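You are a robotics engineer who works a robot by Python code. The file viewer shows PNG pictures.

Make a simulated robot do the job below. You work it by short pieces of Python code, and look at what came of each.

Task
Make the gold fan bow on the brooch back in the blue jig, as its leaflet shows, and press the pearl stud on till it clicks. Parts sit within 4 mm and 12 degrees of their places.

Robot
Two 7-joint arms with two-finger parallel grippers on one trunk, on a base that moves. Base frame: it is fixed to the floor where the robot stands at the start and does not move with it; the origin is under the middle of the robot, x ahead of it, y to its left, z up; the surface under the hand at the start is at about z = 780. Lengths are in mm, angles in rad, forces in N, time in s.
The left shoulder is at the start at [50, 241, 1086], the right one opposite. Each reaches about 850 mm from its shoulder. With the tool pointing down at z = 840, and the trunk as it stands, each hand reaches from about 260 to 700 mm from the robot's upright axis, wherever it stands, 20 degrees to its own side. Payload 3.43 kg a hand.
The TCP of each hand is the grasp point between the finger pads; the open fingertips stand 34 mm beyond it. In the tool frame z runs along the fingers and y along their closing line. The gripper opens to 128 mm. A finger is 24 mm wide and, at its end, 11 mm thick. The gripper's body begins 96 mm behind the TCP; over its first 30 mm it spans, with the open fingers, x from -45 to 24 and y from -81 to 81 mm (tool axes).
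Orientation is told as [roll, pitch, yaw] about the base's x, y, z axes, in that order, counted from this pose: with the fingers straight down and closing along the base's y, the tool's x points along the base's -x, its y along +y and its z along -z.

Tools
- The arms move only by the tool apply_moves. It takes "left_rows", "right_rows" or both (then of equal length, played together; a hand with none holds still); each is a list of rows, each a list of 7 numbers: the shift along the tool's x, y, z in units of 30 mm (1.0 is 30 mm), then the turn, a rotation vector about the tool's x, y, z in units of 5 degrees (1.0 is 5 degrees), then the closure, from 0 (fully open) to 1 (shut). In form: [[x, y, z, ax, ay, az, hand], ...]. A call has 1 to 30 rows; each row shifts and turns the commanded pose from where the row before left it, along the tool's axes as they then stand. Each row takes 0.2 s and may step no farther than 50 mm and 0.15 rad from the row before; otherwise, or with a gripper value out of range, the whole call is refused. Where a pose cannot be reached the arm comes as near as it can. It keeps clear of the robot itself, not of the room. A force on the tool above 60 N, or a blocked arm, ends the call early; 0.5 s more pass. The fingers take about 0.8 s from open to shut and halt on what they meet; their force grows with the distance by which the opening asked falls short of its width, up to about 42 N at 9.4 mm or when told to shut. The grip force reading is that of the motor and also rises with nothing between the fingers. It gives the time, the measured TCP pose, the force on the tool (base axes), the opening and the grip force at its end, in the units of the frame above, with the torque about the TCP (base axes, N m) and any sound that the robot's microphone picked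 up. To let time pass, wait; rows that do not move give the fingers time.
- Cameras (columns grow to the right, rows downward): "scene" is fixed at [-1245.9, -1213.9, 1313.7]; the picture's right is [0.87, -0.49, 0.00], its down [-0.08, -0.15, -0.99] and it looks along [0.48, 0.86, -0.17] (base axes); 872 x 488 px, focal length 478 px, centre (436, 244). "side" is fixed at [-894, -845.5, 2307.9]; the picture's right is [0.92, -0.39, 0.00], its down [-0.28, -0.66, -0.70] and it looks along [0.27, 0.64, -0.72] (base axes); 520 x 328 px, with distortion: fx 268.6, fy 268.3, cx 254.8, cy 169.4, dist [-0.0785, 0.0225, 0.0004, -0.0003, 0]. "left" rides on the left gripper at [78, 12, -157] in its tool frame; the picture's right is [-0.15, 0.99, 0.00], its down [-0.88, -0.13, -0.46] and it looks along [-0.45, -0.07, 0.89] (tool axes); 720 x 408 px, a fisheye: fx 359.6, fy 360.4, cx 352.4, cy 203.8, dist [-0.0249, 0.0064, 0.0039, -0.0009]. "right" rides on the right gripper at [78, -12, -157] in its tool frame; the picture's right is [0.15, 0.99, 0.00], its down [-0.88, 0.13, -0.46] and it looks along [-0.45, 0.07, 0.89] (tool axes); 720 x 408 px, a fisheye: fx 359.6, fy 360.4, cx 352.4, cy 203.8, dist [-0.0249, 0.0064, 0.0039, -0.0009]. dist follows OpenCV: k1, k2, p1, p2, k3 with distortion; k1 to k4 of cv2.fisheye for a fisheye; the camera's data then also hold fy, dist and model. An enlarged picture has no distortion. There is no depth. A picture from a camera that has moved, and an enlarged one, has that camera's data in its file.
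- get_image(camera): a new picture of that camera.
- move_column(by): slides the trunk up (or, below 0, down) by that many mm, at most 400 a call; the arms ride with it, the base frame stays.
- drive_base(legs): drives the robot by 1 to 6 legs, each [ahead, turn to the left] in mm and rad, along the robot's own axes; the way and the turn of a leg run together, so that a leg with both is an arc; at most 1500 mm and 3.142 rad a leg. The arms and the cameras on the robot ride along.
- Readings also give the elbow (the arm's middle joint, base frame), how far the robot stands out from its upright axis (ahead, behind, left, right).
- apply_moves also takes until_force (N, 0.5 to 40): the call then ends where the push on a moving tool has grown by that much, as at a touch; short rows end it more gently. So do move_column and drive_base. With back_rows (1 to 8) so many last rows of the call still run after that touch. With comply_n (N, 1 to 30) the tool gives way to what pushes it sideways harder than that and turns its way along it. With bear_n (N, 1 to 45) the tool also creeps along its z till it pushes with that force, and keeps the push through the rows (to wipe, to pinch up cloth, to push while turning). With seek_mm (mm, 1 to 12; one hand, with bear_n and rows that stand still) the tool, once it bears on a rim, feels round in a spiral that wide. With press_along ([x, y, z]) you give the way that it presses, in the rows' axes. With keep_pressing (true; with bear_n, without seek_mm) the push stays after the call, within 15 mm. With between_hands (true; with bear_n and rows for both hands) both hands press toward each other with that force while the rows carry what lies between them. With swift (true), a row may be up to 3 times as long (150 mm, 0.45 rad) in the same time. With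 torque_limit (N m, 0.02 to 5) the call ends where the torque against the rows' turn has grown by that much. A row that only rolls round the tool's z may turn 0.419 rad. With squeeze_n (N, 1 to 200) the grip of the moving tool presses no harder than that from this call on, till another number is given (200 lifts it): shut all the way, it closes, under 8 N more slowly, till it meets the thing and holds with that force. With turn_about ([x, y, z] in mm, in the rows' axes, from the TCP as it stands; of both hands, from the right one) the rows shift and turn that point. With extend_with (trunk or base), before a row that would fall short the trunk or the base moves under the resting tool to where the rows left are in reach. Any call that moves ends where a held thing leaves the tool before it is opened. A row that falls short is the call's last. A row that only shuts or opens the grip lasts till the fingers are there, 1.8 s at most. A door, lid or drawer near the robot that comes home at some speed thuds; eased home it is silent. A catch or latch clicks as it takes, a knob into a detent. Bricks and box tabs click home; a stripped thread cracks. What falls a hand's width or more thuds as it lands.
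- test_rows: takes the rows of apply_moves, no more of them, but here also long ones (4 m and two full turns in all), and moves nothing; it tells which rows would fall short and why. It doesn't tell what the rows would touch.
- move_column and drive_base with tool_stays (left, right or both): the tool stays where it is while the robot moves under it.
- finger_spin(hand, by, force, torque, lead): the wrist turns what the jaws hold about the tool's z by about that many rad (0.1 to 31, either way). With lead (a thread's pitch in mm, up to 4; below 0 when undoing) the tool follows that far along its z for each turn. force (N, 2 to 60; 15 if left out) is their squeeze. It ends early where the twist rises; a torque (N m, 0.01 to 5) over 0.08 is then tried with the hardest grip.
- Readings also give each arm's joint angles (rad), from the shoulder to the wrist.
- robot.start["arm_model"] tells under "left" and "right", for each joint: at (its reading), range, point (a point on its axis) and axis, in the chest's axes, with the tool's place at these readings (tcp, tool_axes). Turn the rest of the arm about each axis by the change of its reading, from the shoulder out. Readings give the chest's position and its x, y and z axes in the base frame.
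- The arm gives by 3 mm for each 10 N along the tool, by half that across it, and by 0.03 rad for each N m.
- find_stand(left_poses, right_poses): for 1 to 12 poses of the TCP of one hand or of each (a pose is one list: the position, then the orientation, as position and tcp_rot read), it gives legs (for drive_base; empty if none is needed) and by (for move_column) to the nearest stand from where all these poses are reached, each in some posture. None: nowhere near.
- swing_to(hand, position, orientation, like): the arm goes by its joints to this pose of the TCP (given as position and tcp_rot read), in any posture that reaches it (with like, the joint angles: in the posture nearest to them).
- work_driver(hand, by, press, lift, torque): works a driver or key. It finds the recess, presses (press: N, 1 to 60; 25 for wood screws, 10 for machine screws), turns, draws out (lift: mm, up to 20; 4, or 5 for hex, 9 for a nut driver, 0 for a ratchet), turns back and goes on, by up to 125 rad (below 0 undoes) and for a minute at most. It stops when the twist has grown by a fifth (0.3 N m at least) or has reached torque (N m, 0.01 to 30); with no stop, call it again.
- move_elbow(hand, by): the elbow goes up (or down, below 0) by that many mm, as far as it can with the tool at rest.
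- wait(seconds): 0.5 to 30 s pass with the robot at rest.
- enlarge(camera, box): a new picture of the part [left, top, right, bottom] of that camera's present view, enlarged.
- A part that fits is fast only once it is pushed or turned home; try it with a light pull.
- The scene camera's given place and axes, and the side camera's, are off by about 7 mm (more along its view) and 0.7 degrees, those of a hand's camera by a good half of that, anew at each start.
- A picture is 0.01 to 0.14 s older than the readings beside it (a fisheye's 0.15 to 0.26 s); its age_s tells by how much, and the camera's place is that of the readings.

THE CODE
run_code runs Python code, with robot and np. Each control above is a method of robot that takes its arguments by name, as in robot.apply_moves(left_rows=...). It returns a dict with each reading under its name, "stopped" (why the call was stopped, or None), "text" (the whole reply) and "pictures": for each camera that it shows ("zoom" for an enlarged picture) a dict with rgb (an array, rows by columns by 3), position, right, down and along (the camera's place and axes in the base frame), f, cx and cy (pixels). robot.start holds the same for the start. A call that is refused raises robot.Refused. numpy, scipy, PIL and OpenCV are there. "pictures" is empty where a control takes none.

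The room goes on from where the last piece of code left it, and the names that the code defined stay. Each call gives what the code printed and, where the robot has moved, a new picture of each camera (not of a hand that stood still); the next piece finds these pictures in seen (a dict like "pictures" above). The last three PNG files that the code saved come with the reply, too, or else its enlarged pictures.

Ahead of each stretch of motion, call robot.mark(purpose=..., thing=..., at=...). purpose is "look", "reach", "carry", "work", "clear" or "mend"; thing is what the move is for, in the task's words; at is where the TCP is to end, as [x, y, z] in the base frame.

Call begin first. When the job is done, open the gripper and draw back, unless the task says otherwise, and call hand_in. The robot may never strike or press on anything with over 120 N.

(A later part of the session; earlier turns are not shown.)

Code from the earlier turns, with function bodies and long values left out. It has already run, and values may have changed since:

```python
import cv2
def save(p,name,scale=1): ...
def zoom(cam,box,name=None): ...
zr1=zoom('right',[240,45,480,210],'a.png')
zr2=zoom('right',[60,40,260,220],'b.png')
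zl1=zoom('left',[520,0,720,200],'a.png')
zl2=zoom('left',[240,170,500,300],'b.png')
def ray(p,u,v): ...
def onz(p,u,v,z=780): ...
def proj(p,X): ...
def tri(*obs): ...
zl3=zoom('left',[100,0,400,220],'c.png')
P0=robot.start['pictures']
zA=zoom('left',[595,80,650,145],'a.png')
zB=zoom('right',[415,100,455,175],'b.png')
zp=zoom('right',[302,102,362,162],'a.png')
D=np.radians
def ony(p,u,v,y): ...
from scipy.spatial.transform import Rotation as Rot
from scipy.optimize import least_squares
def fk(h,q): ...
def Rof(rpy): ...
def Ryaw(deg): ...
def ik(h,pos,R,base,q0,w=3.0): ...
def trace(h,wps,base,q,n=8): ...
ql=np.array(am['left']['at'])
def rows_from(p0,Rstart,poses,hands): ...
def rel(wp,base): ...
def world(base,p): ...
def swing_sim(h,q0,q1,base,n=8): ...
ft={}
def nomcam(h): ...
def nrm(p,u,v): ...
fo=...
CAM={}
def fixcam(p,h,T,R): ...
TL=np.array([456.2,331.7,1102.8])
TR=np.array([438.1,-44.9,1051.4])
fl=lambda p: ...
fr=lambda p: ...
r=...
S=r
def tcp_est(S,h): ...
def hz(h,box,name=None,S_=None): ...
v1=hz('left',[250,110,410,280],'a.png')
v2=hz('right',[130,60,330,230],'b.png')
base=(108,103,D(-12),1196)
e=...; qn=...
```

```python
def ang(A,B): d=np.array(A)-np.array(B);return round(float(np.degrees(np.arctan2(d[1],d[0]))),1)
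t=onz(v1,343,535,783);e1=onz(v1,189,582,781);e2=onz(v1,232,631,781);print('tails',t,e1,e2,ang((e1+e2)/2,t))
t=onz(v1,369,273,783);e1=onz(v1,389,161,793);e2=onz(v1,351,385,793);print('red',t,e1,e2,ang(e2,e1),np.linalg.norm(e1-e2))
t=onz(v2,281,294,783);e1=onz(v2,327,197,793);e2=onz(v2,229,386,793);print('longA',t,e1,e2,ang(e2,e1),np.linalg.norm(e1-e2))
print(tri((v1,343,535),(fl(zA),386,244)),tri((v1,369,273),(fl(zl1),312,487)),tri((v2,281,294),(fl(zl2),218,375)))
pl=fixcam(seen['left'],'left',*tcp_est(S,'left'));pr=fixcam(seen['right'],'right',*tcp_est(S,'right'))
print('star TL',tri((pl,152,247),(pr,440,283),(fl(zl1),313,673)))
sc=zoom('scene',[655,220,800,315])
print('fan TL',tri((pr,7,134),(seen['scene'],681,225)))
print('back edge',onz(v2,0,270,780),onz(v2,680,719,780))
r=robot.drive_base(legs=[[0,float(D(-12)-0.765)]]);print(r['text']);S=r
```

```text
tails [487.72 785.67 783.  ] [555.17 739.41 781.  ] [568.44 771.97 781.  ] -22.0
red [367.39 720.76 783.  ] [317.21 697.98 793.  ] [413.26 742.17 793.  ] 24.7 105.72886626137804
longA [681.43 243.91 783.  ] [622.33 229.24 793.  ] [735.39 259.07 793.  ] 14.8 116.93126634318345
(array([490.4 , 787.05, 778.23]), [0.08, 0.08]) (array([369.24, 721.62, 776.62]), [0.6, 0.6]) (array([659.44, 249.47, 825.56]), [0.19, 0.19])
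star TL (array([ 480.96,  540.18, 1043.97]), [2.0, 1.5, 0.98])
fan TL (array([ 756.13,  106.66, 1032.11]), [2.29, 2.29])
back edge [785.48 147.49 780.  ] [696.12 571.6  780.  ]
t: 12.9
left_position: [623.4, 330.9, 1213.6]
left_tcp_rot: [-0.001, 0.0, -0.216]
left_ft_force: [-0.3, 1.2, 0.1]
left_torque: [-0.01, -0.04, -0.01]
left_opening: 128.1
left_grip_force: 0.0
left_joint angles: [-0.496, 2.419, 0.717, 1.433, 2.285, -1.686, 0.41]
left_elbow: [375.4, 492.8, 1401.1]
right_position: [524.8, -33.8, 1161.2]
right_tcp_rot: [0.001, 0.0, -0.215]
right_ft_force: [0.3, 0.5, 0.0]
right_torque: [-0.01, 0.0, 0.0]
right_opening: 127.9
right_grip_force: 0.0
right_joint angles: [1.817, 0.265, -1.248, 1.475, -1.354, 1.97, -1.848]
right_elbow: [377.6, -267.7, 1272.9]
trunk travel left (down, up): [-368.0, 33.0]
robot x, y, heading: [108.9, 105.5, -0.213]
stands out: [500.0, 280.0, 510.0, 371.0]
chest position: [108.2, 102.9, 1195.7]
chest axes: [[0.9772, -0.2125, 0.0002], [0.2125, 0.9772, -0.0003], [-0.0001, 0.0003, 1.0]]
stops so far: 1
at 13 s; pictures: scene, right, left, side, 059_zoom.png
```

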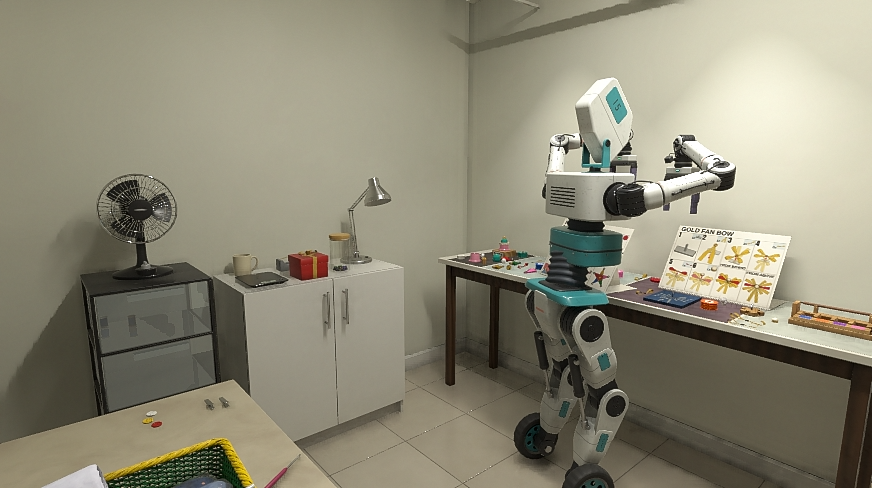

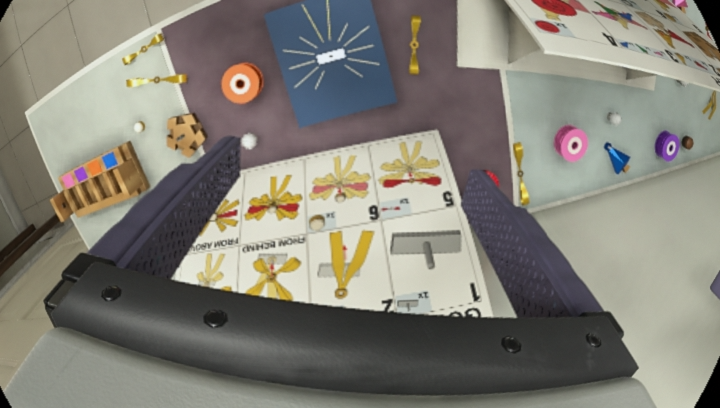

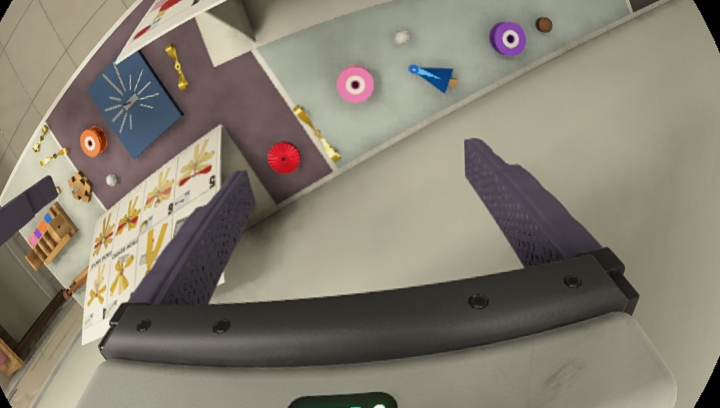

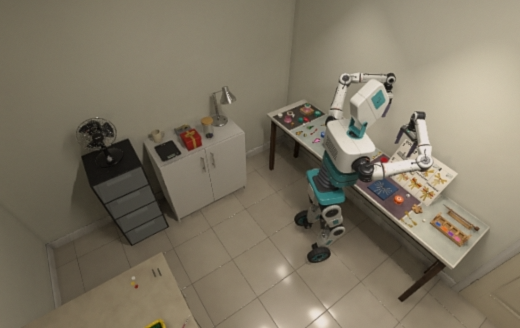

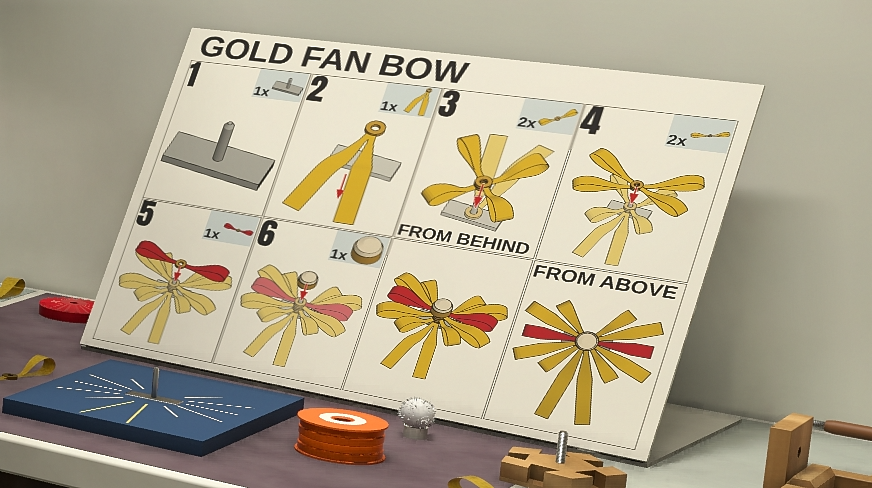

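```python
j1=hz('right',[262,0,402,130],'a.png')
j2=hz('left',[85,50,187,160],'b.png')
p1=hz('right',[300,28,360,88]);p2=hz('left',[110,78,154,122])
save(np.hstack([p1['rgb'],p2['rgb']]),'c.png')
j0=fr(zr1);p0=fr(zp)
for q in (j0,p0): q['T']=TR;q['R']=Ryaw(0);q['h']='right'
v4=hz('right',[110,25,215,160]);v5=hz('left',[260,90,370,185]);v6=hz('right',[385,5,530,110])
```

```text
at 13 s; pictures: a.png, b.png, c.png
```

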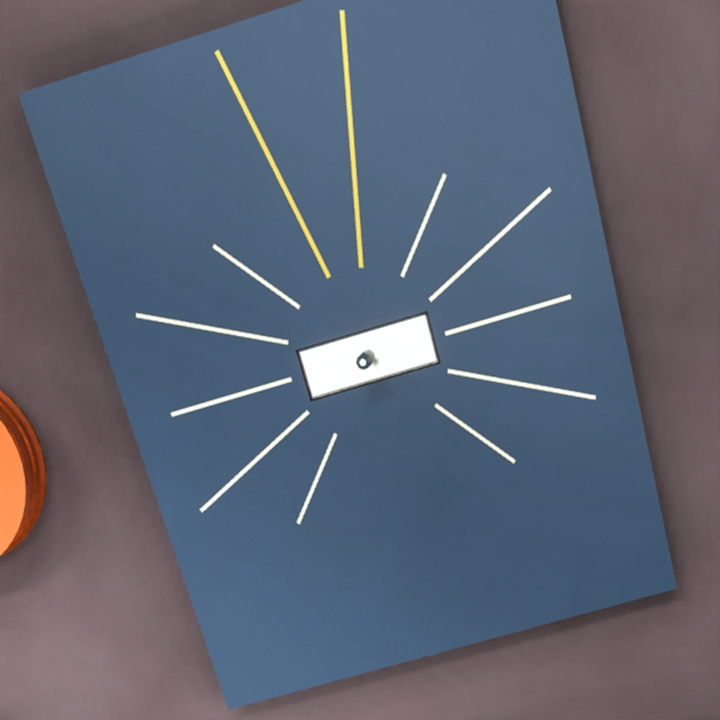

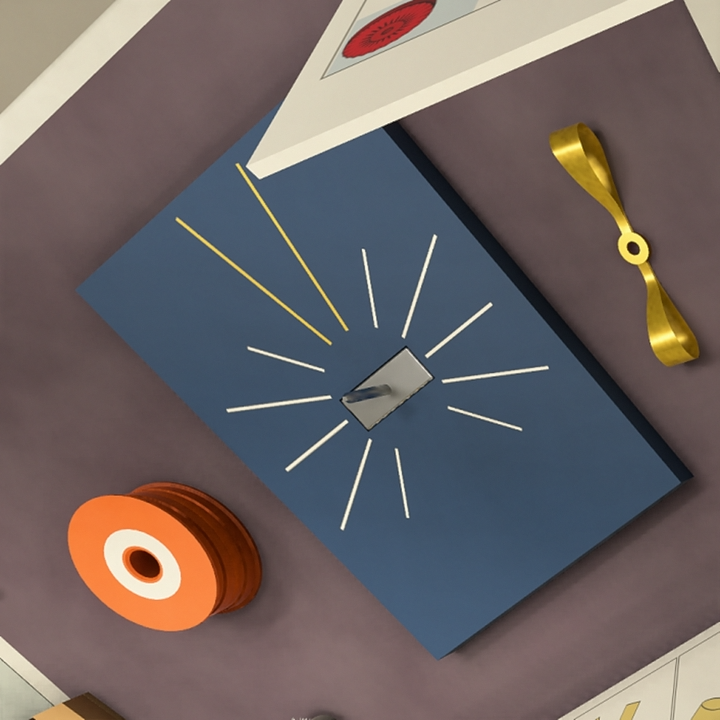

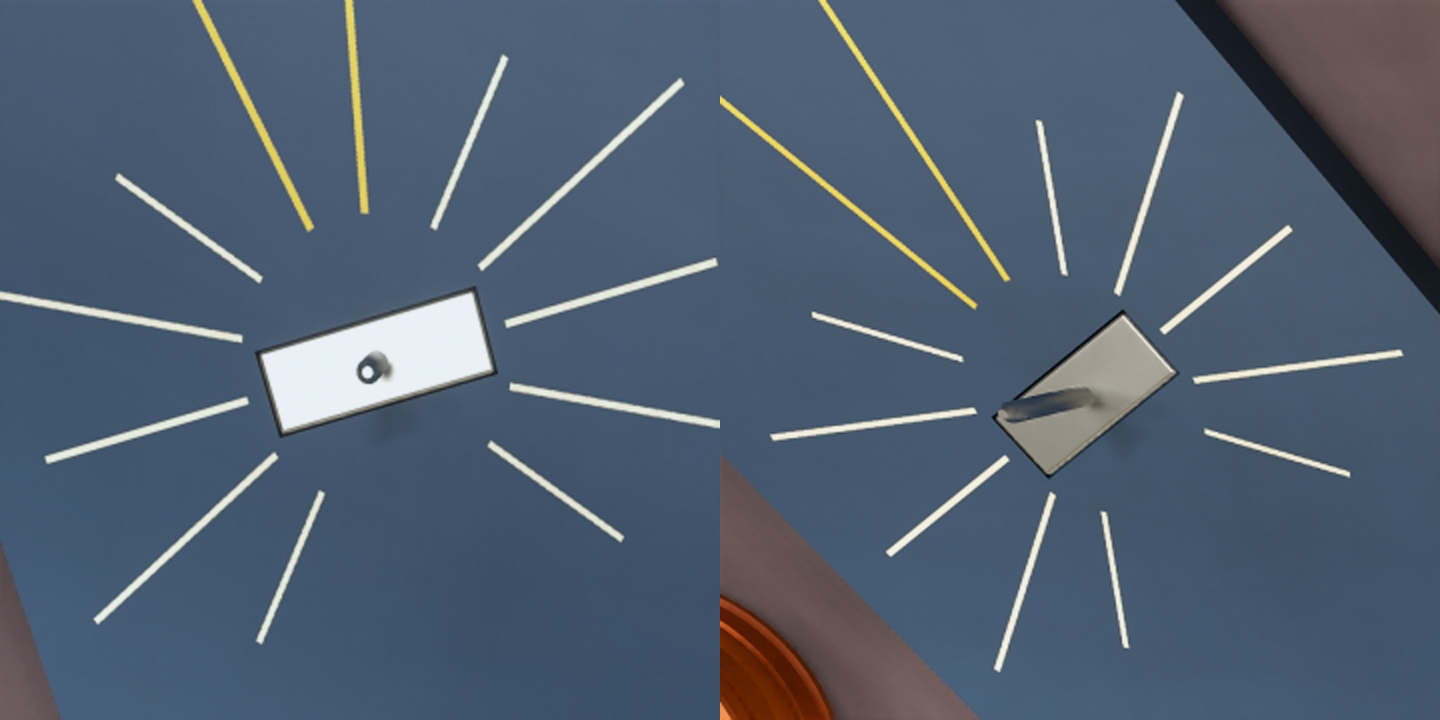

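```python
from scipy import ndimage as ndi
JIG=dict(c=np.array([482.4,-63.1,792.]),yaw=D(11.0),a=[24.5,49.0,11.8],r=[61.3,68.0,52.3,86.3],ri=24.0)
def jlines(J):
    out=[]
    for s in (90,-90):
        out+=[(s,J['r'][0]),(s+J['a'][0],J['r'][1]),(s-J['a'][0],J['r'][1]),(s+J['a'][1],J['r'][2]),(s-J['a'][1],J['r'][2])]
    out+=[(180+J['a'][2],J['r'][3]),(180-J['a'][2],J['r'][3])]
    return out
def jpts(J):
    P=[]
    for a,ro in jlines(J):
        d=np.array([np.cos(D(a)+J['yaw']),np.sin(D(a)+J['yaw']),0]);P+=[J['c']+d*J['ri'],J['c']+d*ro]
    return np.array(P)
def projN(p,X):
    X=np.asarray(X,float)-np.array(p['position']);zc=X@p['along']
    return np.stack([p['cx']+p['f']*(X@p['right'])/zc,p['cy']+p['f']*(X@p['down'])/zc],-1)
def rectify(p,c,half,res=10,yaw=0.):
    n=int(2*half*res)+1;g=(np.arange(n)-half*res)/res
    ex=np.array([np.cos(yaw),np.sin(yaw),0]);ey=np.array([-np.sin(yaw),np.cos(yaw),0])
    X=np.array(c)[None,None]-g[:,None,None]*ex-g[None,:,None]*ey
    uv=projN(p,X).astype(np.float32)
    im=cv2.remap(p['rgb'],uv[...,0],uv[...,1],cv2.INTER_CUBIC)
    back=lambda col,row:np.array(c)-(row/res-half)*ex-(col/res-half)*ey
    return im,back
def detect_jig(p,tol=5.0):
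    im,back=rectify(p,JIG['c'],100,10);f=im.astype(float)
    blue=(f[...,2]>f[...,0]*1.25)&(f[...,2]>35)
    bg=np.median(f[...,0][blue]);br=f[...,0]>bg+60
    lab,n=ndi.label(br);M=jpts(JIG);obs={}
    for i,sl in enumerate(ndi.find_objects(lab)):
        sl=tuple(slice(max(0,s.start-8),s.stop+8) for s in sl)
        m=lab[sl]==i+1
        if m.sum()<250 or m.sum()>16000: continue
        ch=f[sl][...,0];top=np.percentile(ch[m],80)
        m=ndi.binary_dilation(m,iterations=3)&(ch>(top+bg)/2)
        rr,cc=np.nonzero(m);pts=np.c_[cc+sl[1].start,rr+sl[0].start].astype(float);mu=pts.mean(0)
        w,V=np.linalg.eigh(np.cov((pts-mu).T));wd=np.sqrt(12*w[0]);ln=np.sqrt(12*w[1])
        if wd>20 or wd<7 or ln<25: continue
        s=(pts-mu)@V[:,1];t=(pts-mu)@V[:,0]
        for sg in (1,-1):
            ss=s*sg;mx=ss.max();seg=(ss>mx-22)&(ss<mx-8);wloc=seg.sum()/14
            if not 9<wloc<18: continue
            end=mx-8+(ss>=mx-8).sum()/wloc
            if mx-end>2.5: continue
            e=mu+V[:,1]*sg*end+V[:,0]*t[ss>mx-22].mean()
            ok=all(0<=int(x[1])<2001 and 0<=int(x[0])<2001 and blue[int(x[1]),int(x[0])] for x in [e+V[:,1]*sg*7,e+V[:,0]*13,e-V[:,0]*13])
            X=back(*e);d=np.linalg.norm(M-X,axis=1);k=int(d.argmin())
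            if ok and d[k]<tol: obs[k]=projN(p,X)
    return obs
VIEWS=[]
def addview(pics,extra=()):
    o=[]
    for p in pics:
        for k,uv in detect_jig(p).items(): o.append((k,nrm(p,*uv),p['f']))
    for p,k,uv in extra: o.append((k,nrm(p,*uv),p['f']))
    v=dict(h=pics[0]['h'],T=pics[0]['T'],R=pics[0]['R'],obs=o);VIEWS.append(v);print(len(o),'obs');return v
addview([j0,p0],[(p0,'tip',(357,412.5))]);addview([j1,p1],[(p1,'tip',(367,372))]);addview([j2,p2],[(p2,'tip',(283,414))])
CAM0={h:nomcam(h) for h in ('left','right')}
def bundle():
    global JIG,TIP
    def unpack(x):
        J=dict(c=x[:3],yaw=x[3],a=x[4:7],r=x[7:11],ri=x[11]);tip=x[12:15]
        C={h:(CAM0[h][0]+x[15+6*i:18+6*i],Rot.from_rotvec(x[18+6*i:21+6*i]).as_matrix()@CAM0[h][1]) for i,h in enumerate(('left','right'))}
        return J,tip,C,x[27],x[28:].reshape(-1,6)
    def f(x):
        J,tip,C,fw,dv=unpack(x);M=jpts(J);r=[]
        for v,d in zip(VIEWS,dv):
            R=Rot.from_rotvec(d[3:]).as_matrix()@v['R'];t,Rc=C[v['h']];o=v['T']+d[:3]+R@t;Rw=R@Rc
            X=np.array([tip if k=='tip' else M[k] for k,_,_ in v['obs']]);c=(X-o)@Rw
            r.append(((c[:,:2]/c[:,2:]-np.array([n for _,n,_ in v['obs']]))*np.array([[ff] for _,_,ff in v['obs']])/0.7).ravel())
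        for d in dv: r.append(np.r_[d[:3]/0.6,d[3:]/0.0012])
        for i,h in enumerate(('left','right')):
            t,Rc=C[h]
            for k,uv,X in fo[h]:
                c=Rc.T@(np.array(X)*[fw,1,1]-t);r.append((c[:2]/c[2]-nrm(ft[k],*uv))*2686/3)
            r.append(x[18+6*i:21+6*i]/0.006)
        return np.concatenate(r)
    x0=np.r_[JIG['c'],JIG['yaw'],JIG['a'],JIG['r'],JIG['ri'],JIG['c']+[0,0,23],CAM['left'][0]-CAM0['left'][0],0,0,0,CAM['right'][0]-CAM0['right'][0],0,0,0,1,np.zeros(6*len(VIEWS))]
    s=least_squares(f,x0,loss='soft_l1',f_scale=2,x_scale='jac')
    JIG,TIP,C,fw,dv=unpack(s.x);CAM.update(C)
    sd=np.sqrt(np.diag(np.linalg.inv(s.jac.T@s.jac)))
    print('rms',np.sqrt(np.mean(s.fun**2)).round(2),'max',abs(s.fun).max().round(1),JIG,'tip',TIP,'sd',sd[:3],'fw',fw)
    for i,h in enumerate(('left','right')): print(h,s.x[15+6*i:18+6*i],np.degrees(s.x[18+6*i:21+6*i]))
    for v,d in zip(VIEWS,dv): v['Tf']=v['T']+d[:3];v['Rf']=Rot.from_rotvec(d[3:]).as_matrix()@v['R'];print(v['h'],d[:3],d[3:]*1000)
bundle()
```

```text
41 obs
44 obs
46 obs
rms 0.41 max 1.3 {'c': array([482.13, -63.8 , 789.93]), 'yaw': np.float64(0.18747993775947097), 'a': array([24.47, 48.97, 11.94]), 'r': array([62.02, 68.95, 52.94, 86.96]), 'ri': np.float64(23.876899120420163)} tip [482.16 -63.86 814.14] sd [0.73 0.94 1.29] fw 0.9747539394553648
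left [-0.58 -2.74 -0.48] [ 0.13 -0.05  0.03]
right [-5.43  1.04 10.19] [ 0.21 -0.09  0.42]
right [-0.44  0.71  0.07] [0.39 0.19 0.6 ]
right [ 0.32 -0.62 -0.08] [-0.82 -0.16 -0.39]
left [ 0.11 -0.06  0.01] [-0.21  0.04  0.22]
at 13 s; pictures: none, as the robot has not moved
```

```python
def refix(p): 
    q=fixcam(p,p['h'],p['T'],p['R']);return q
print(onz(refix(v1),343,535,783),onz(fl(zA),386,244,783))
def brief(S,hs=('left','right')):
    print('t',S['t'],'stopped',S['stopped'],'chest z',S['chest position'][2])
    for h in hs: print(h,S[h+'_position'],np.degrees(S[h+'_tcp_rot']),'F',S[h+'_ft_force'],'open',S[h+'_opening'],'grip',S[h+'_grip_force'],'q',S[h+'_joint angles'],'elb',S[h+'_elbow'])
    for l in S['text'].split('\n'):
        if not l.startswith(('left_','right_','t:','trunk','robot x','stands','chest')): print('  >>',l)
robot.mark(purpose='reach',thing='gold ribbon tails',at=[488,785,815])
S=robot.swing_to(hand='left',position=[488,785,900],orientation=[0,0,float(D(-22))],like=[1.78,1.78,-1.92,1.12,1.6,-1.42,-0.83]);brief(S)
def look(h,X,size=68,name=None):
    T,R=tcp_est(S,h);pf=fixcam(P0[h],h,T,R);u,v=proj(pf,X);s=size/2
    u=min(max(u,s),720-s);v=min(max(v,s),408-s)
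    return hz(h,[int(round(u-s)),int(round(v-s)),int(round(u+s)),int(round(v+s))],name)
a1=look('left',[488,785,783],68,'a.png');print(proj(a1,[488,785,783]))
```

```text
[485.73 781.94 783.  ] [487.14 779.55 783.  ]
t 17.6 stopped None chest z 1197.4
left [488.5, 784.8, 899.7] [  0.06   0.06 -22.12] F [0.1, 0.0, -0.3] open 128.1 grip 0.1 q [1.676, 1.775, -1.859, 1.114, 1.63, -1.396, -0.834] elb [230.7, 638.1, 1186.8]
right [526.2, -35.1, 1161.2] [  0.06   0.   -12.32] F [-0.4, -0.5, -0.8] open 127.9 grip 0.1 q [1.813, 0.265, -1.246, 1.477, -1.356, 1.97, -1.848] elb [377.6, -267.7, 1272.9]
  >> stops so far: 1
[357.21 362.76]
at 18 s; pictures: scene, left, side, a.png
```

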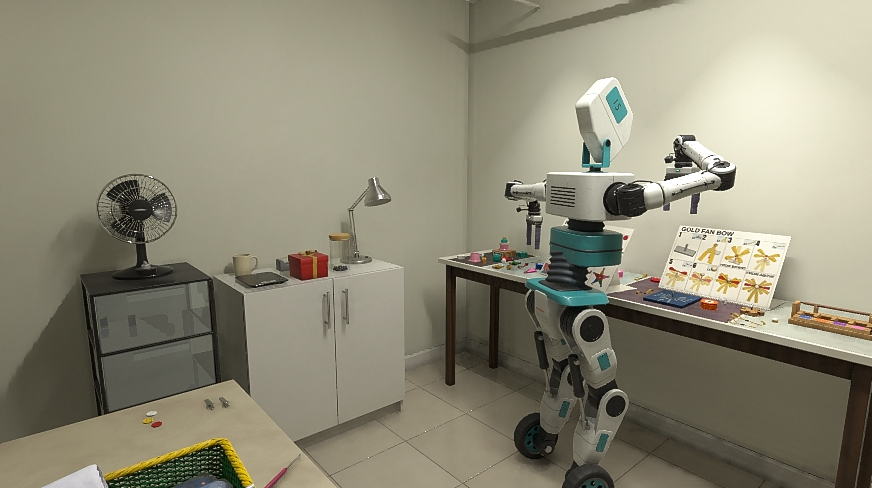

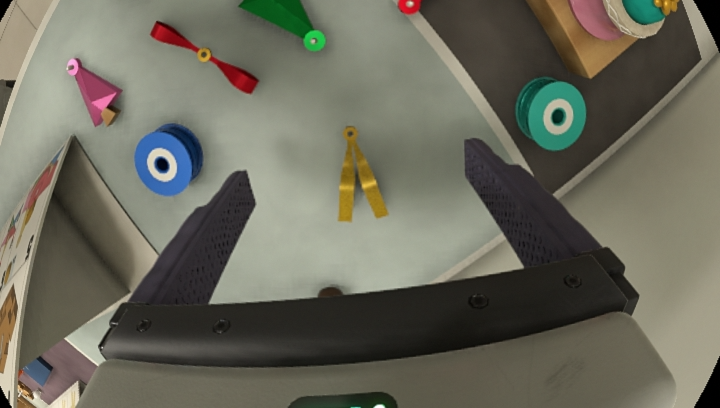

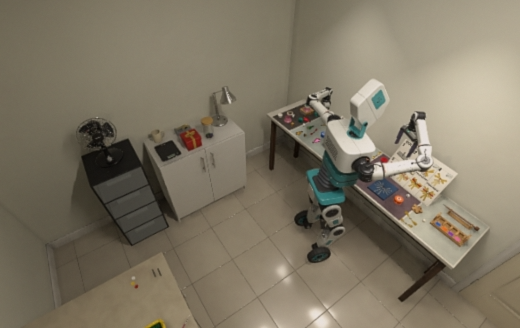

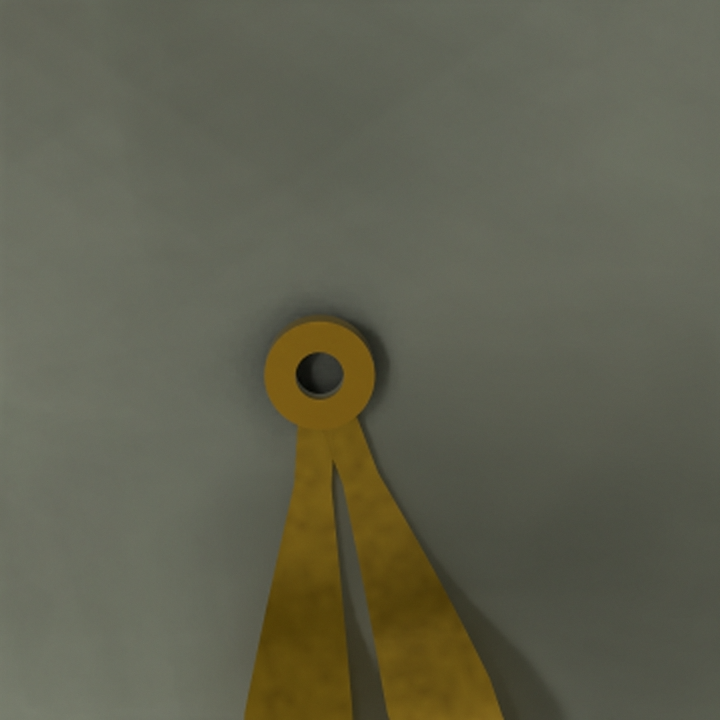

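```python
def fit_circle(p,X0,r0,search=0.5,arc=None,res=20,it=3):
    X0=np.array(X0,float);f=cv2.GaussianBlur(p['rgb'].astype(np.float32),(0,0),0.8);r=r0
    th=np.linspace(0,2*np.pi,120,endpoint=False)
    if arc is not None: th=th[arc(th)]
    dirs=np.c_[np.cos(th),np.sin(th),0*th]
    for _ in range(it):
        rr=r+np.arange(-search*res,search*res+1)/res
        uv=projN(p,X0+dirs[:,None]*rr[None,:,None]).astype(np.float32)
        prof=cv2.remap(f,uv[...,0],uv[...,1],cv2.INTER_LINEAR)
        g=np.linalg.norm(np.gradient(prof,axis=1),axis=2);g=ndi.gaussian_filter1d(g,1,axis=1)
        k=g.argmax(1);w=g.max(1);w=np.minimum(w/np.percentile(w,60),1)
        pts=X0[:2]+dirs[:,:2]*rr[k][:,None]
        s=least_squares(lambda x:w*(np.linalg.norm(pts-x[:2],axis=1)-x[2]),np.r_[X0[:2],r],loss='cauchy',f_scale=0.04)
        X0[:2]=s.x[:2];r=s.x[2];search=max(0.2,search*0.6)
    return X0,r,float(np.median(abs(s.fun)))
def find_ring(p,X0,rng=6):
    im,back=rectify(p,X0,rng+8,10);f=cv2.GaussianBlur(im.astype(np.float32),(0,0),1)
    gold=((f[...,0]-f[...,2])/(f.sum(2)+30)).astype(np.float32)*(f[...,1]>0.55*f[...,0])*np.sqrt(f[...,0]/255)
    yy,xx=np.mgrid[-70:71,-70:71];rr=np.hypot(xx,yy)
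    k=((rr>26)&(rr<59))*1.0-(rr<24)*3.0-((rr>61)&(rr<70))*0.8
    sc=cv2.filter2D(gold.astype(np.float32),-1,k.astype(np.float32))[80:-80,80:-80]
    r_,c_=np.unravel_index(sc.argmax(),sc.shape)
    return back(c_+80,r_+80)
def overlay(p,circles,name=None,half=150,scale=2.4,pts=()):
    c=projN(p,circles[0][0]);x0,y0=int(c[0]-half),int(c[1]-half)
    M=np.array([[scale,0,-x0*scale],[0,scale,-y0*scale]]);n=int(2*half*scale)
    im=cv2.warpAffine(p['rgb'],M,(n,n),flags=cv2.INTER_CUBIC)
    im=np.ascontiguousarray((255*(im/255.)**0.7).astype(np.uint8))
    for X,r,col in circles:
        th=np.linspace(0,2*np.pi,24,endpoint=False)
        for u in projN(p,np.array(X)+r*np.c_[np.cos(th),np.sin(th),0*th]): cv2.circle(im,(int(round((u[0]-x0)*scale)),int(round((u[1]-y0)*scale))),1,col,-1)
    if name: save(im,name)
    return im
def ring(p,X0,name=None,rng=6):
    X=find_ring(p,X0,rng);X,r,e=fit_circle(p,X,2.5,0.7);X2,r2,e2=fit_circle(p,X,6.0,0.3)
    print('hole',X,round(r,3),round(e,3),'outer',X2,round(r2,3),round(e2,3))
    if name: overlay(p,[(X,2.5,(255,0,0)),(X,6,(0,255,0))],name)
    return X
# ---- motion helpers
CMD={'left':[np.array([488,785,900.]),-22.,0.],'right':[np.array([525.6,-34.5,1161.2]),-12.3,0.]}
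def G(o): return float(np.clip(1-o/128,0,1))
def curve(wps,rad):
    W=[np.array(w,float) for w in wps];out=[W[0]]
    for i in range(1,len(W)-1):
        a,b,c=W[i-1:i+2];la=np.linalg.norm((b-a)[:3]);lc=np.linalg.norm((c-b)[:3])
        A=b+(a-b)*min(rad/la,0.5);C=b+(c-b)*min(rad/lc,0.5)
        for t in np.linspace(0,1,13): out.append((1-t)**2*A+2*t*(1-t)*b+t*t*C)
    out.append(W[-1]);return np.array(out)
def plan(h,wps,v=42,w=7.5,rad=70,acc=11):
    p,y,g=CMD[h];W=[[*p,y,g]]
    for wp in wps: W.append([*wp[:4],G(wp[4]) if len(wp)>4 else W[-1][4]])
    C=curve(W,rad);d=np.diff(C,axis=0)
    ds=np.maximum(np.linalg.norm(d[:,:3],axis=1),abs(d[:,3])*v/w)+1e-9;s=np.r_[0,np.cumsum(ds)]
    n=1
    while True:
        st=np.minimum(v,np.minimum(acc*np.arange(1,n+1),acc*(np.arange(n,0,-1)-0.5)))
        if st.sum()>=s[-1]: break
        n+=1
    ss=np.cumsum(st)*s[-1]/st.sum()
    return np.c_[[np.interp(ss,s,C[:,k]) for k in range(5)]].T
def torows(h,P): return rows_from(CMD[h][0],Ryaw(CMD[h][1]),[(x[:3],Ryaw(x[3])) for x in P],[float(np.clip(x[4],0,1)) for x in P])
def go(test=False,quiet=False,**kw):
    global S
    PP={h:np.array(kw.pop(h)) for h in ('left','right') if h in kw};n=max(len(P) for P in PP.values())
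    PP={h:np.vstack([P]+[P[-1:]]*(n-len(P))) for h,P in PP.items()}
    args={h+'_rows':torows(h,P) for h,P in PP.items()}
    if test:
        t=robot.test_rows(**args)['text'];print(n,'rows:',t);return t
    S=robot.apply_moves(**args,**kw)
    for h,P in PP.items():
        if S['stopped'] is None: CMD[h]=[P[-1,:3].copy(),P[-1,3],P[-1,4]]
        else: CMD[h]=[np.array(S[h+'_position'],float),np.degrees(S[h+'_tcp_rot'][2])+360*round((P[-1,3]-np.degrees(S[h+'_tcp_rot'][2]))/360),P[-1,4]]
    if not quiet: brief(S,list(PP))
    return S
X=ring(a1,[488,785,783])
b1=hz('left',[310,115,420,230]);b2=hz('left',[145,10,265,105]);save(np.hstack([b1['rgb'],b2['rgb']]),'b.png')
RED=ring(look('left',[366,718,783]),[366,718,783])
go(left=plan('left',[[X[0]-1.4,X[1]+0.6,845,-22,30],[X[0]-1.4,X[1]+0.6,821,-22,28]],acc=7))
a2=look('left',X,68,'a.png');X2=ring(a2,X,'c.png')
print('ring in tool',a2['R'].T@(X2-a2['T']))
```

```text
hole [487.17 780.89 783.  ] 2.517 0.011 outer [487.16 780.89 783.  ] 5.761 0.001
hole [368.   716.86 783.  ] 2.507 0.001 outer [368.   716.86 783.  ] 5.754 0.001
t 19.3 stopped None chest z 1197.4
left [486.6, 781.4, 821.1] [ -0.11   0.   -22.  ] F [-0.6, -0.9, -1.1] open 29.1 grip 0.0 q [1.58, 1.676, -2.133, 1.028, 1.88, -1.105, -0.892] elb [258.1, 633.0, 1186.2]
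  >> left joints allow a turn about the tool's z of: [2.094, -3.84]
  >> stops so far: 1
hole [486.61 780.84 783.  ] 2.488 0.004 outer [486.6  780.84 783.  ] 5.706 0.002
ring in tool [-0.21 -0.44 38.1 ]
at 19 s; pictures: scene, left, side, b.png, a.png, c.png
```

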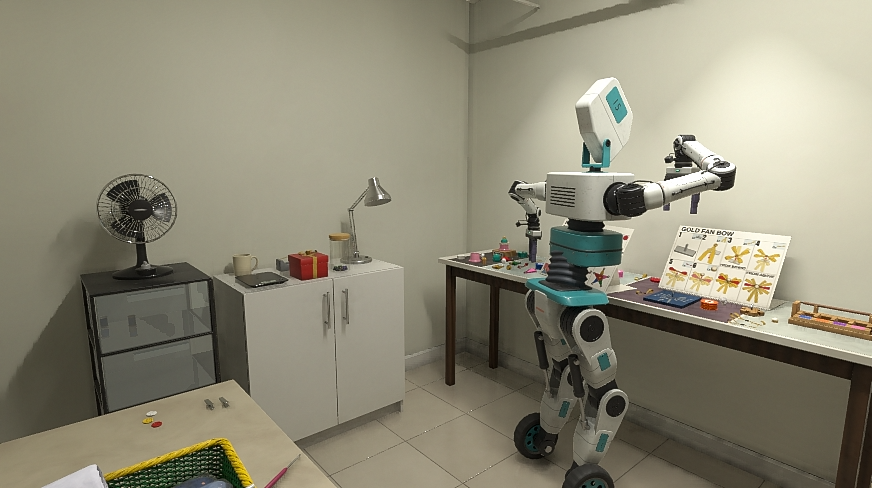

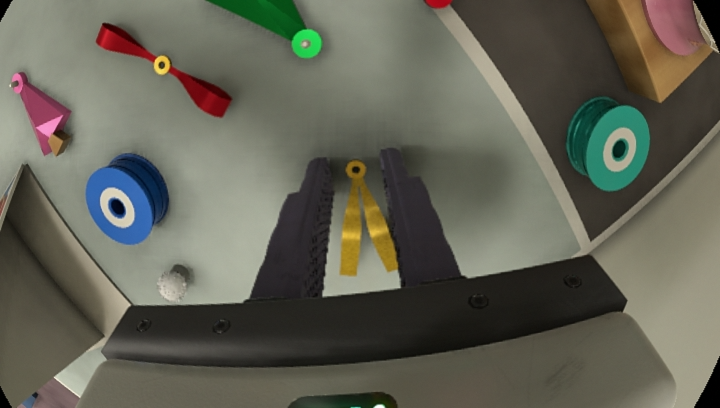

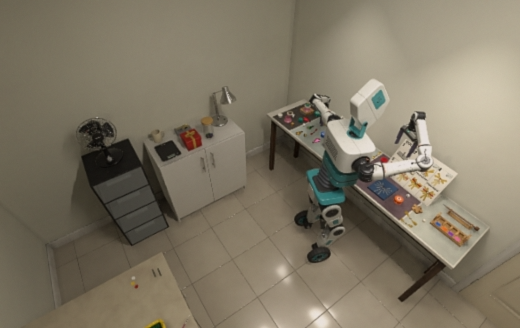

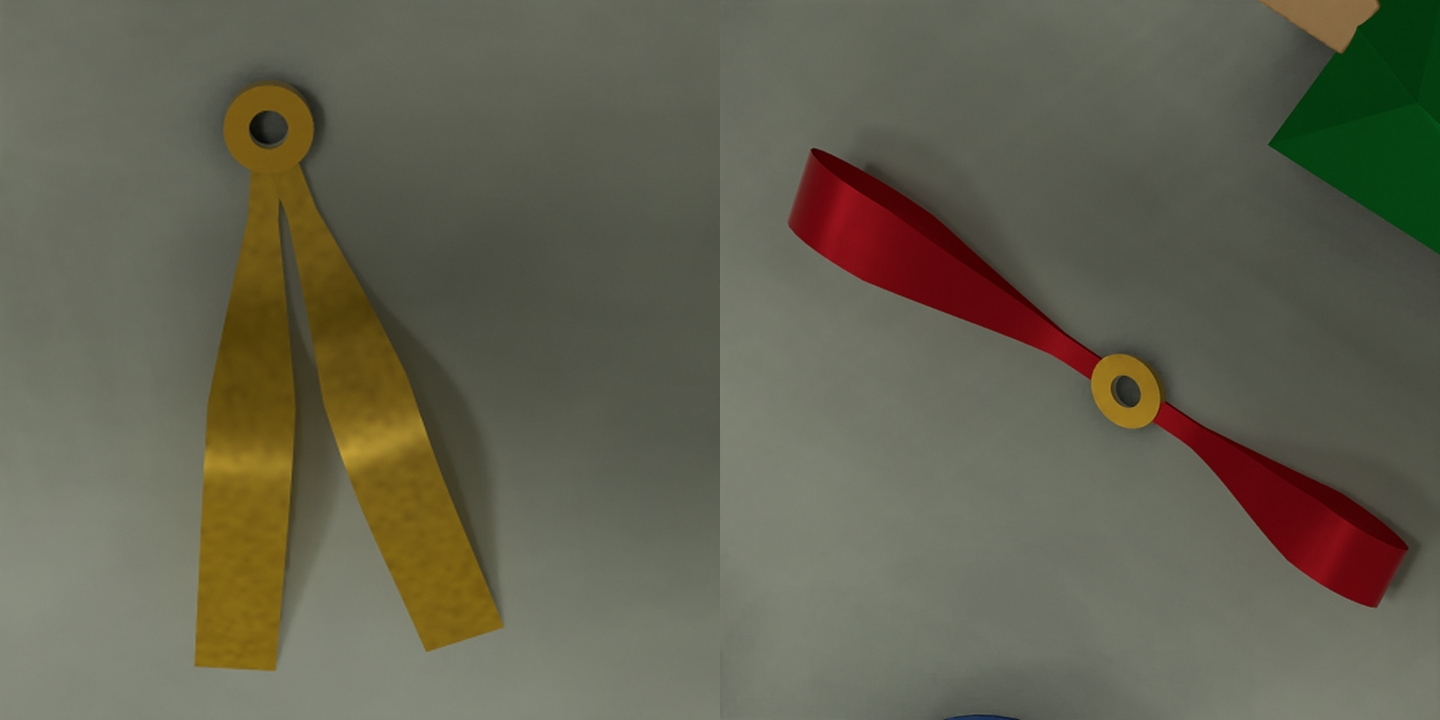

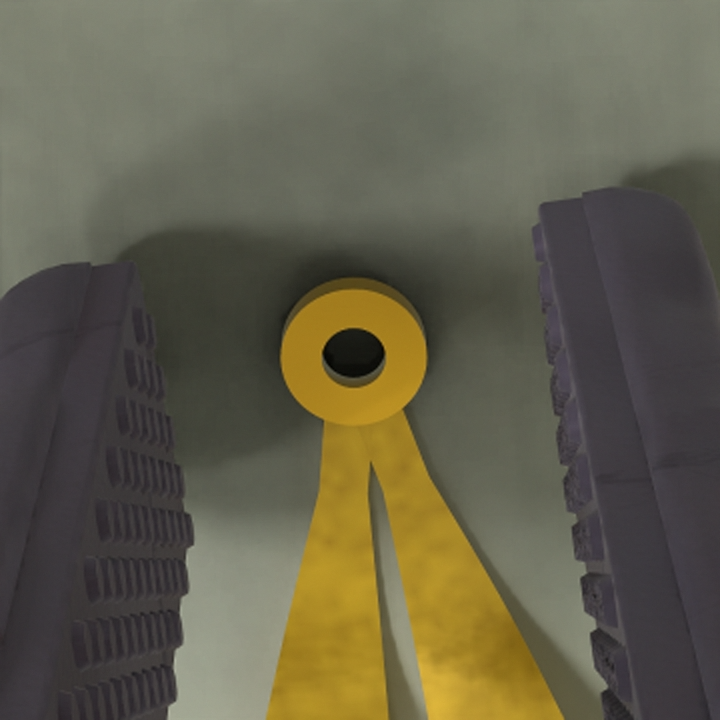

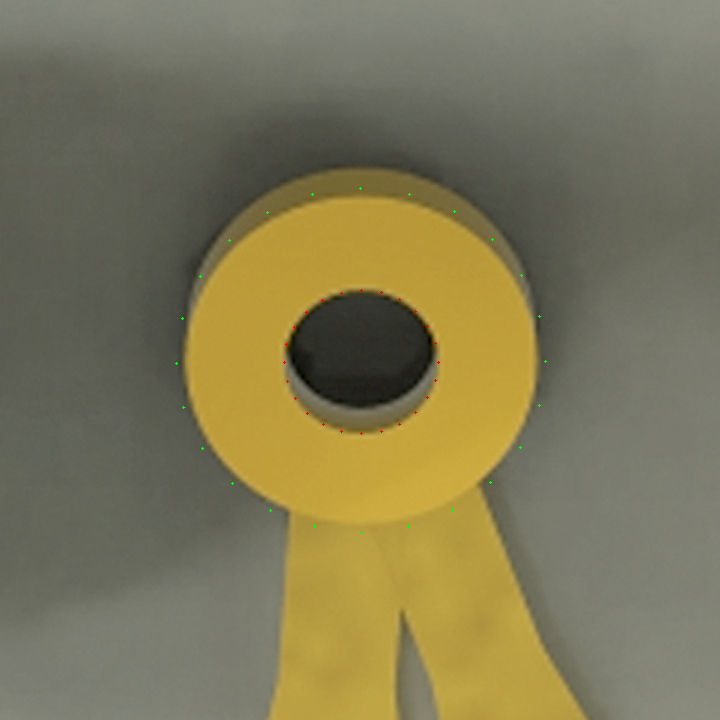

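```python
def line(h,to,step,open_=None):
    p,y,g=CMD[h];to=np.array(to,float);n=max(1,int(np.ceil(np.linalg.norm(to[:3]-p)/step)))
    y2=to[3] if len(to)>3 else y;g2=g if open_ is None else G(open_)
    return np.array([[*(p+(to[:3]-p)*t),y+(y2-y)*t,g2] for t in np.arange(1,n+1)/n])
def still(h,n,open_=None):
    p,y,g=CMD[h];return np.array([[*p,y,g if open_ is None else G(open_)]]*n)
p=CMD['left'][0]
go(left=line('left',[p[0]-0.6,p[1]-0.2,811],1.0),until_force=2.5)
a3=look('left',X2,68,'a.png');X3=ring(a3,X2)
print('ring in tool',a3['R'].T@(X3-a3['T']))
```

```text
t 22.0 stopped stopped in row 11 (left hand): the force on the tool changed by as much as was asked; the commanded pose now lies on the row's line, as far along as the tool got chest z 1197.4
left [485.5, 781.3, 813.2] [  0.   0. -22.] F [-0.5, -0.8, 0.0] open 29.1 grip 0.1 q [1.567, 1.665, -2.154, 1.021, 1.908, -1.079, -0.899] elb [261.6, 633.6, 1187.0]
  >> left joints allow a turn about the tool's z of: [2.094, -3.84]
  >> stops so far: 1
  >> stopped in row 11 (left hand): the force on the tool changed by as much as was asked; the commanded pose now lies on the row's line, as far along as the tool got
hole [486.11 781.12 783.  ] 2.493 0.002 outer [486.11 781.12 783.  ] 5.708 0.004
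ring in tool [-0.64  0.06 30.2 ]
at 22 s; pictures: scene, left, side, a.png
```

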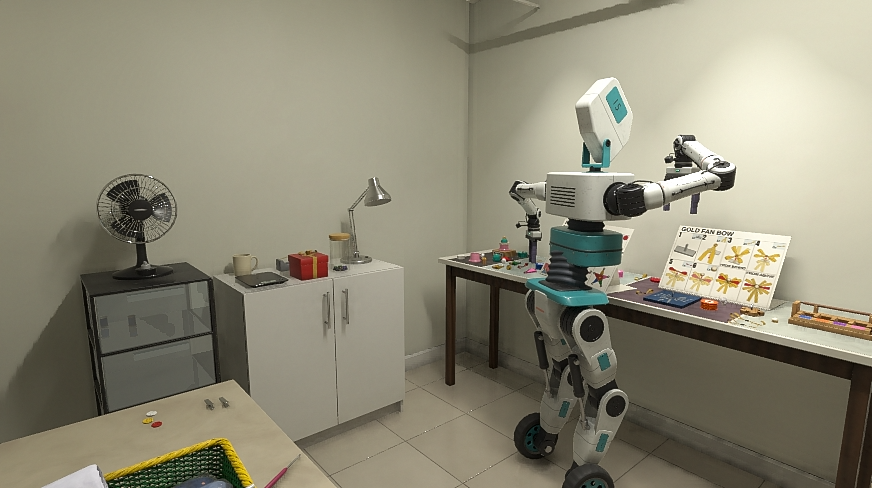

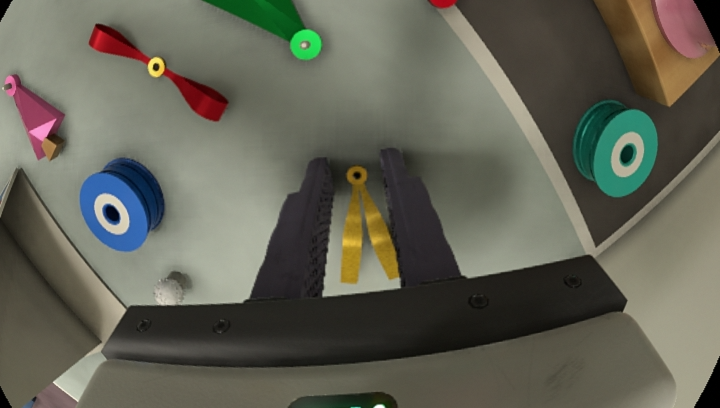

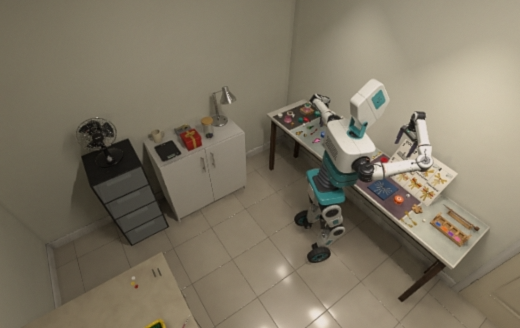

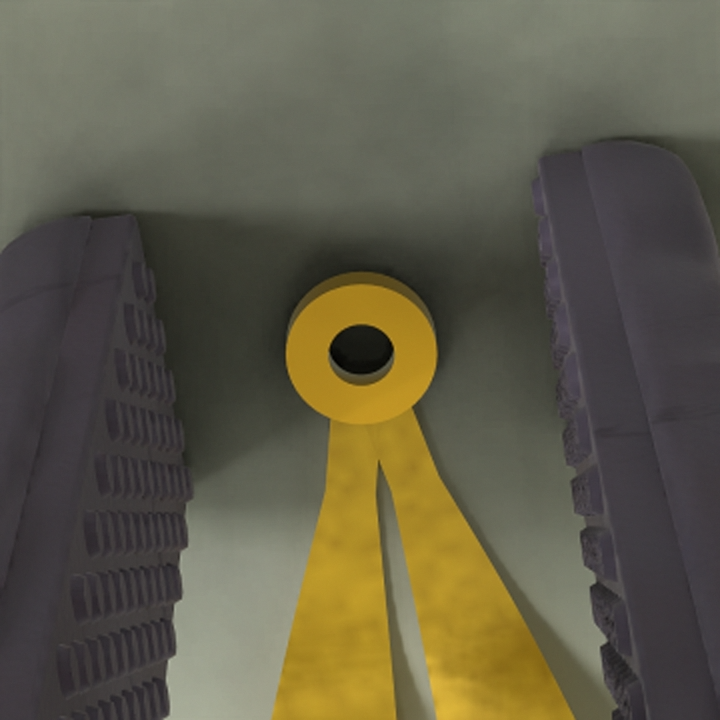

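```python
CMD['left']=[np.array([485.3,781.3,813.4]),-22.,G(28)]
go(left=still('left',1,0),squeeze_n=12)
a4=look('left',X3,68,'a.png');X4=ring(a4,X3)
print('ring in tool',a4['R'].T@(X4-a4['T']))
```

```text
t 23.7 stopped None chest z 1197.4
left [485.4, 781.4, 813.2] [  0.   0. -22.] F [0.2, 0.5, 1.0] open 10.4 grip 14.9 q [1.566, 1.665, -2.154, 1.023, 1.906, -1.079, -0.899] elb [261.6, 633.6, 1187.0]
  >> left joints allow a turn about the tool's z of: [2.094, -3.84]
  >> stops so far: 1
hole [486.14 781.16 783.  ] 2.484 0.002 outer [486.13 781.15 783.  ] 5.698 0.002
ring in tool [-0.77  0.06 30.2 ]
at 24 s; pictures: scene, left, side, a.png
```

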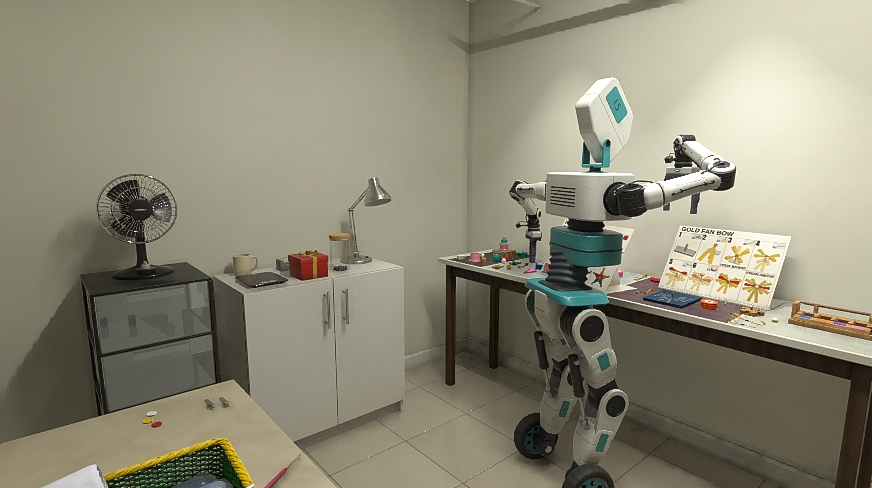

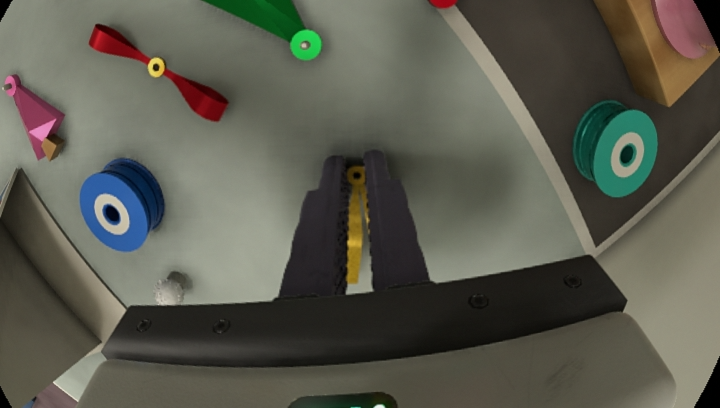

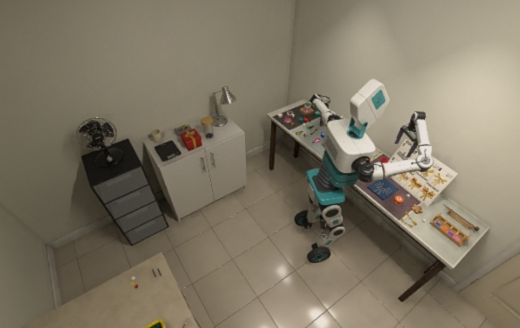

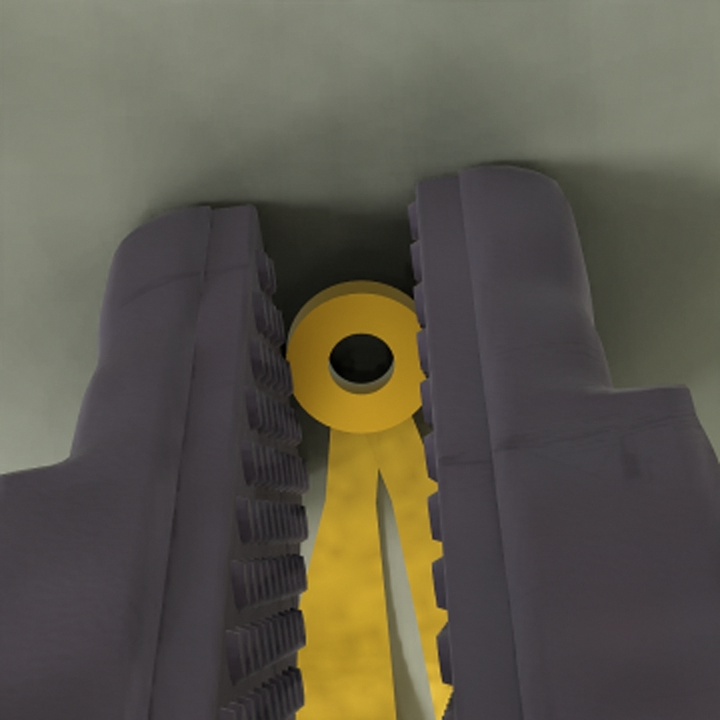

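```python
e=(onz(b1,235,668,781)+onz(b1,465,640,781))/2;print('tails dir',ang(e,onz(b1,268.5,129.5,782.5)))
print('red dir',ang(onz(b2,673,577,792),onz(b2,80,187,792)))
# ring top in the tool frame when the tips rest on the mat
def ring_tool(p,X,zt):
    o=p['R'].T@(p['position']-p['T']);d=p['R'].T@(X-p['position']);return o+d*(zt-o[2])/d[2]
print(ring_tool(a4,X4,31.5))
q=refix(v4);SB=ring(q,[418,-361,782.5]);LB=ring(q,[474,-346,782.5]);print(onz(fr(zr2),289,225,782.5),onz(fr(zr2),344,346,782.5))
print(ang(onz(fr(zr2),196,238,792),onz(fr(zr2),368,212,792)),ang(onz(fr(zr2),214,318,792),onz(fr(zr2),456,378,792)))
PL=plan('left',[[485.3,781.3,880,-22],[545,700,1115,-35],[560,340,1115,-100],[490,-40,1115,-169.3],[482,-64,1000,-169.3]],v=47,w=8,rad=80)
PR=plan('right',[[440,-330,1050,-65,40],[418,-361,900,-74,28],[418,-361,830,-74,28]],v=35)
print(len(PL),len(PR))
go(test=True,left=PL[:30],right=PR[:30])
```

```text
tails dir -22.1
red dir 25.1
[-1.31 -0.01 31.5 ]
hole [ 418.16 -363.8   782.5 ] 2.49 0.086 outer [ 418.17 -363.67  782.5 ] 5.801 0.059
hole [ 474.28 -348.31  782.5 ] 2.486 0.064 outer [ 474.31 -348.    782.5 ] 5.974 0.078
[ 418.02 -364.3   782.5 ] [ 473.88 -349.07  782.5 ]
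-74.6 -96.5
29 19
29 rows: left hand would fall short: row 22, 23, 24, 25, 26, 27 (row 22: joint 1, 2 at its end (1 is at the shoulder); short by 46.0 mm and 0.14 rad; no clear posture reaches the last pose from here; it does with the base 100.0 mm ahead and 0.0 to the left; it does with the tool turned by [0.209, -0.14, 0.0] rad about the base axes; with extend_with the robot looks for a place from which the rows are in reach)
at 24 s; pictures: scene, side
```

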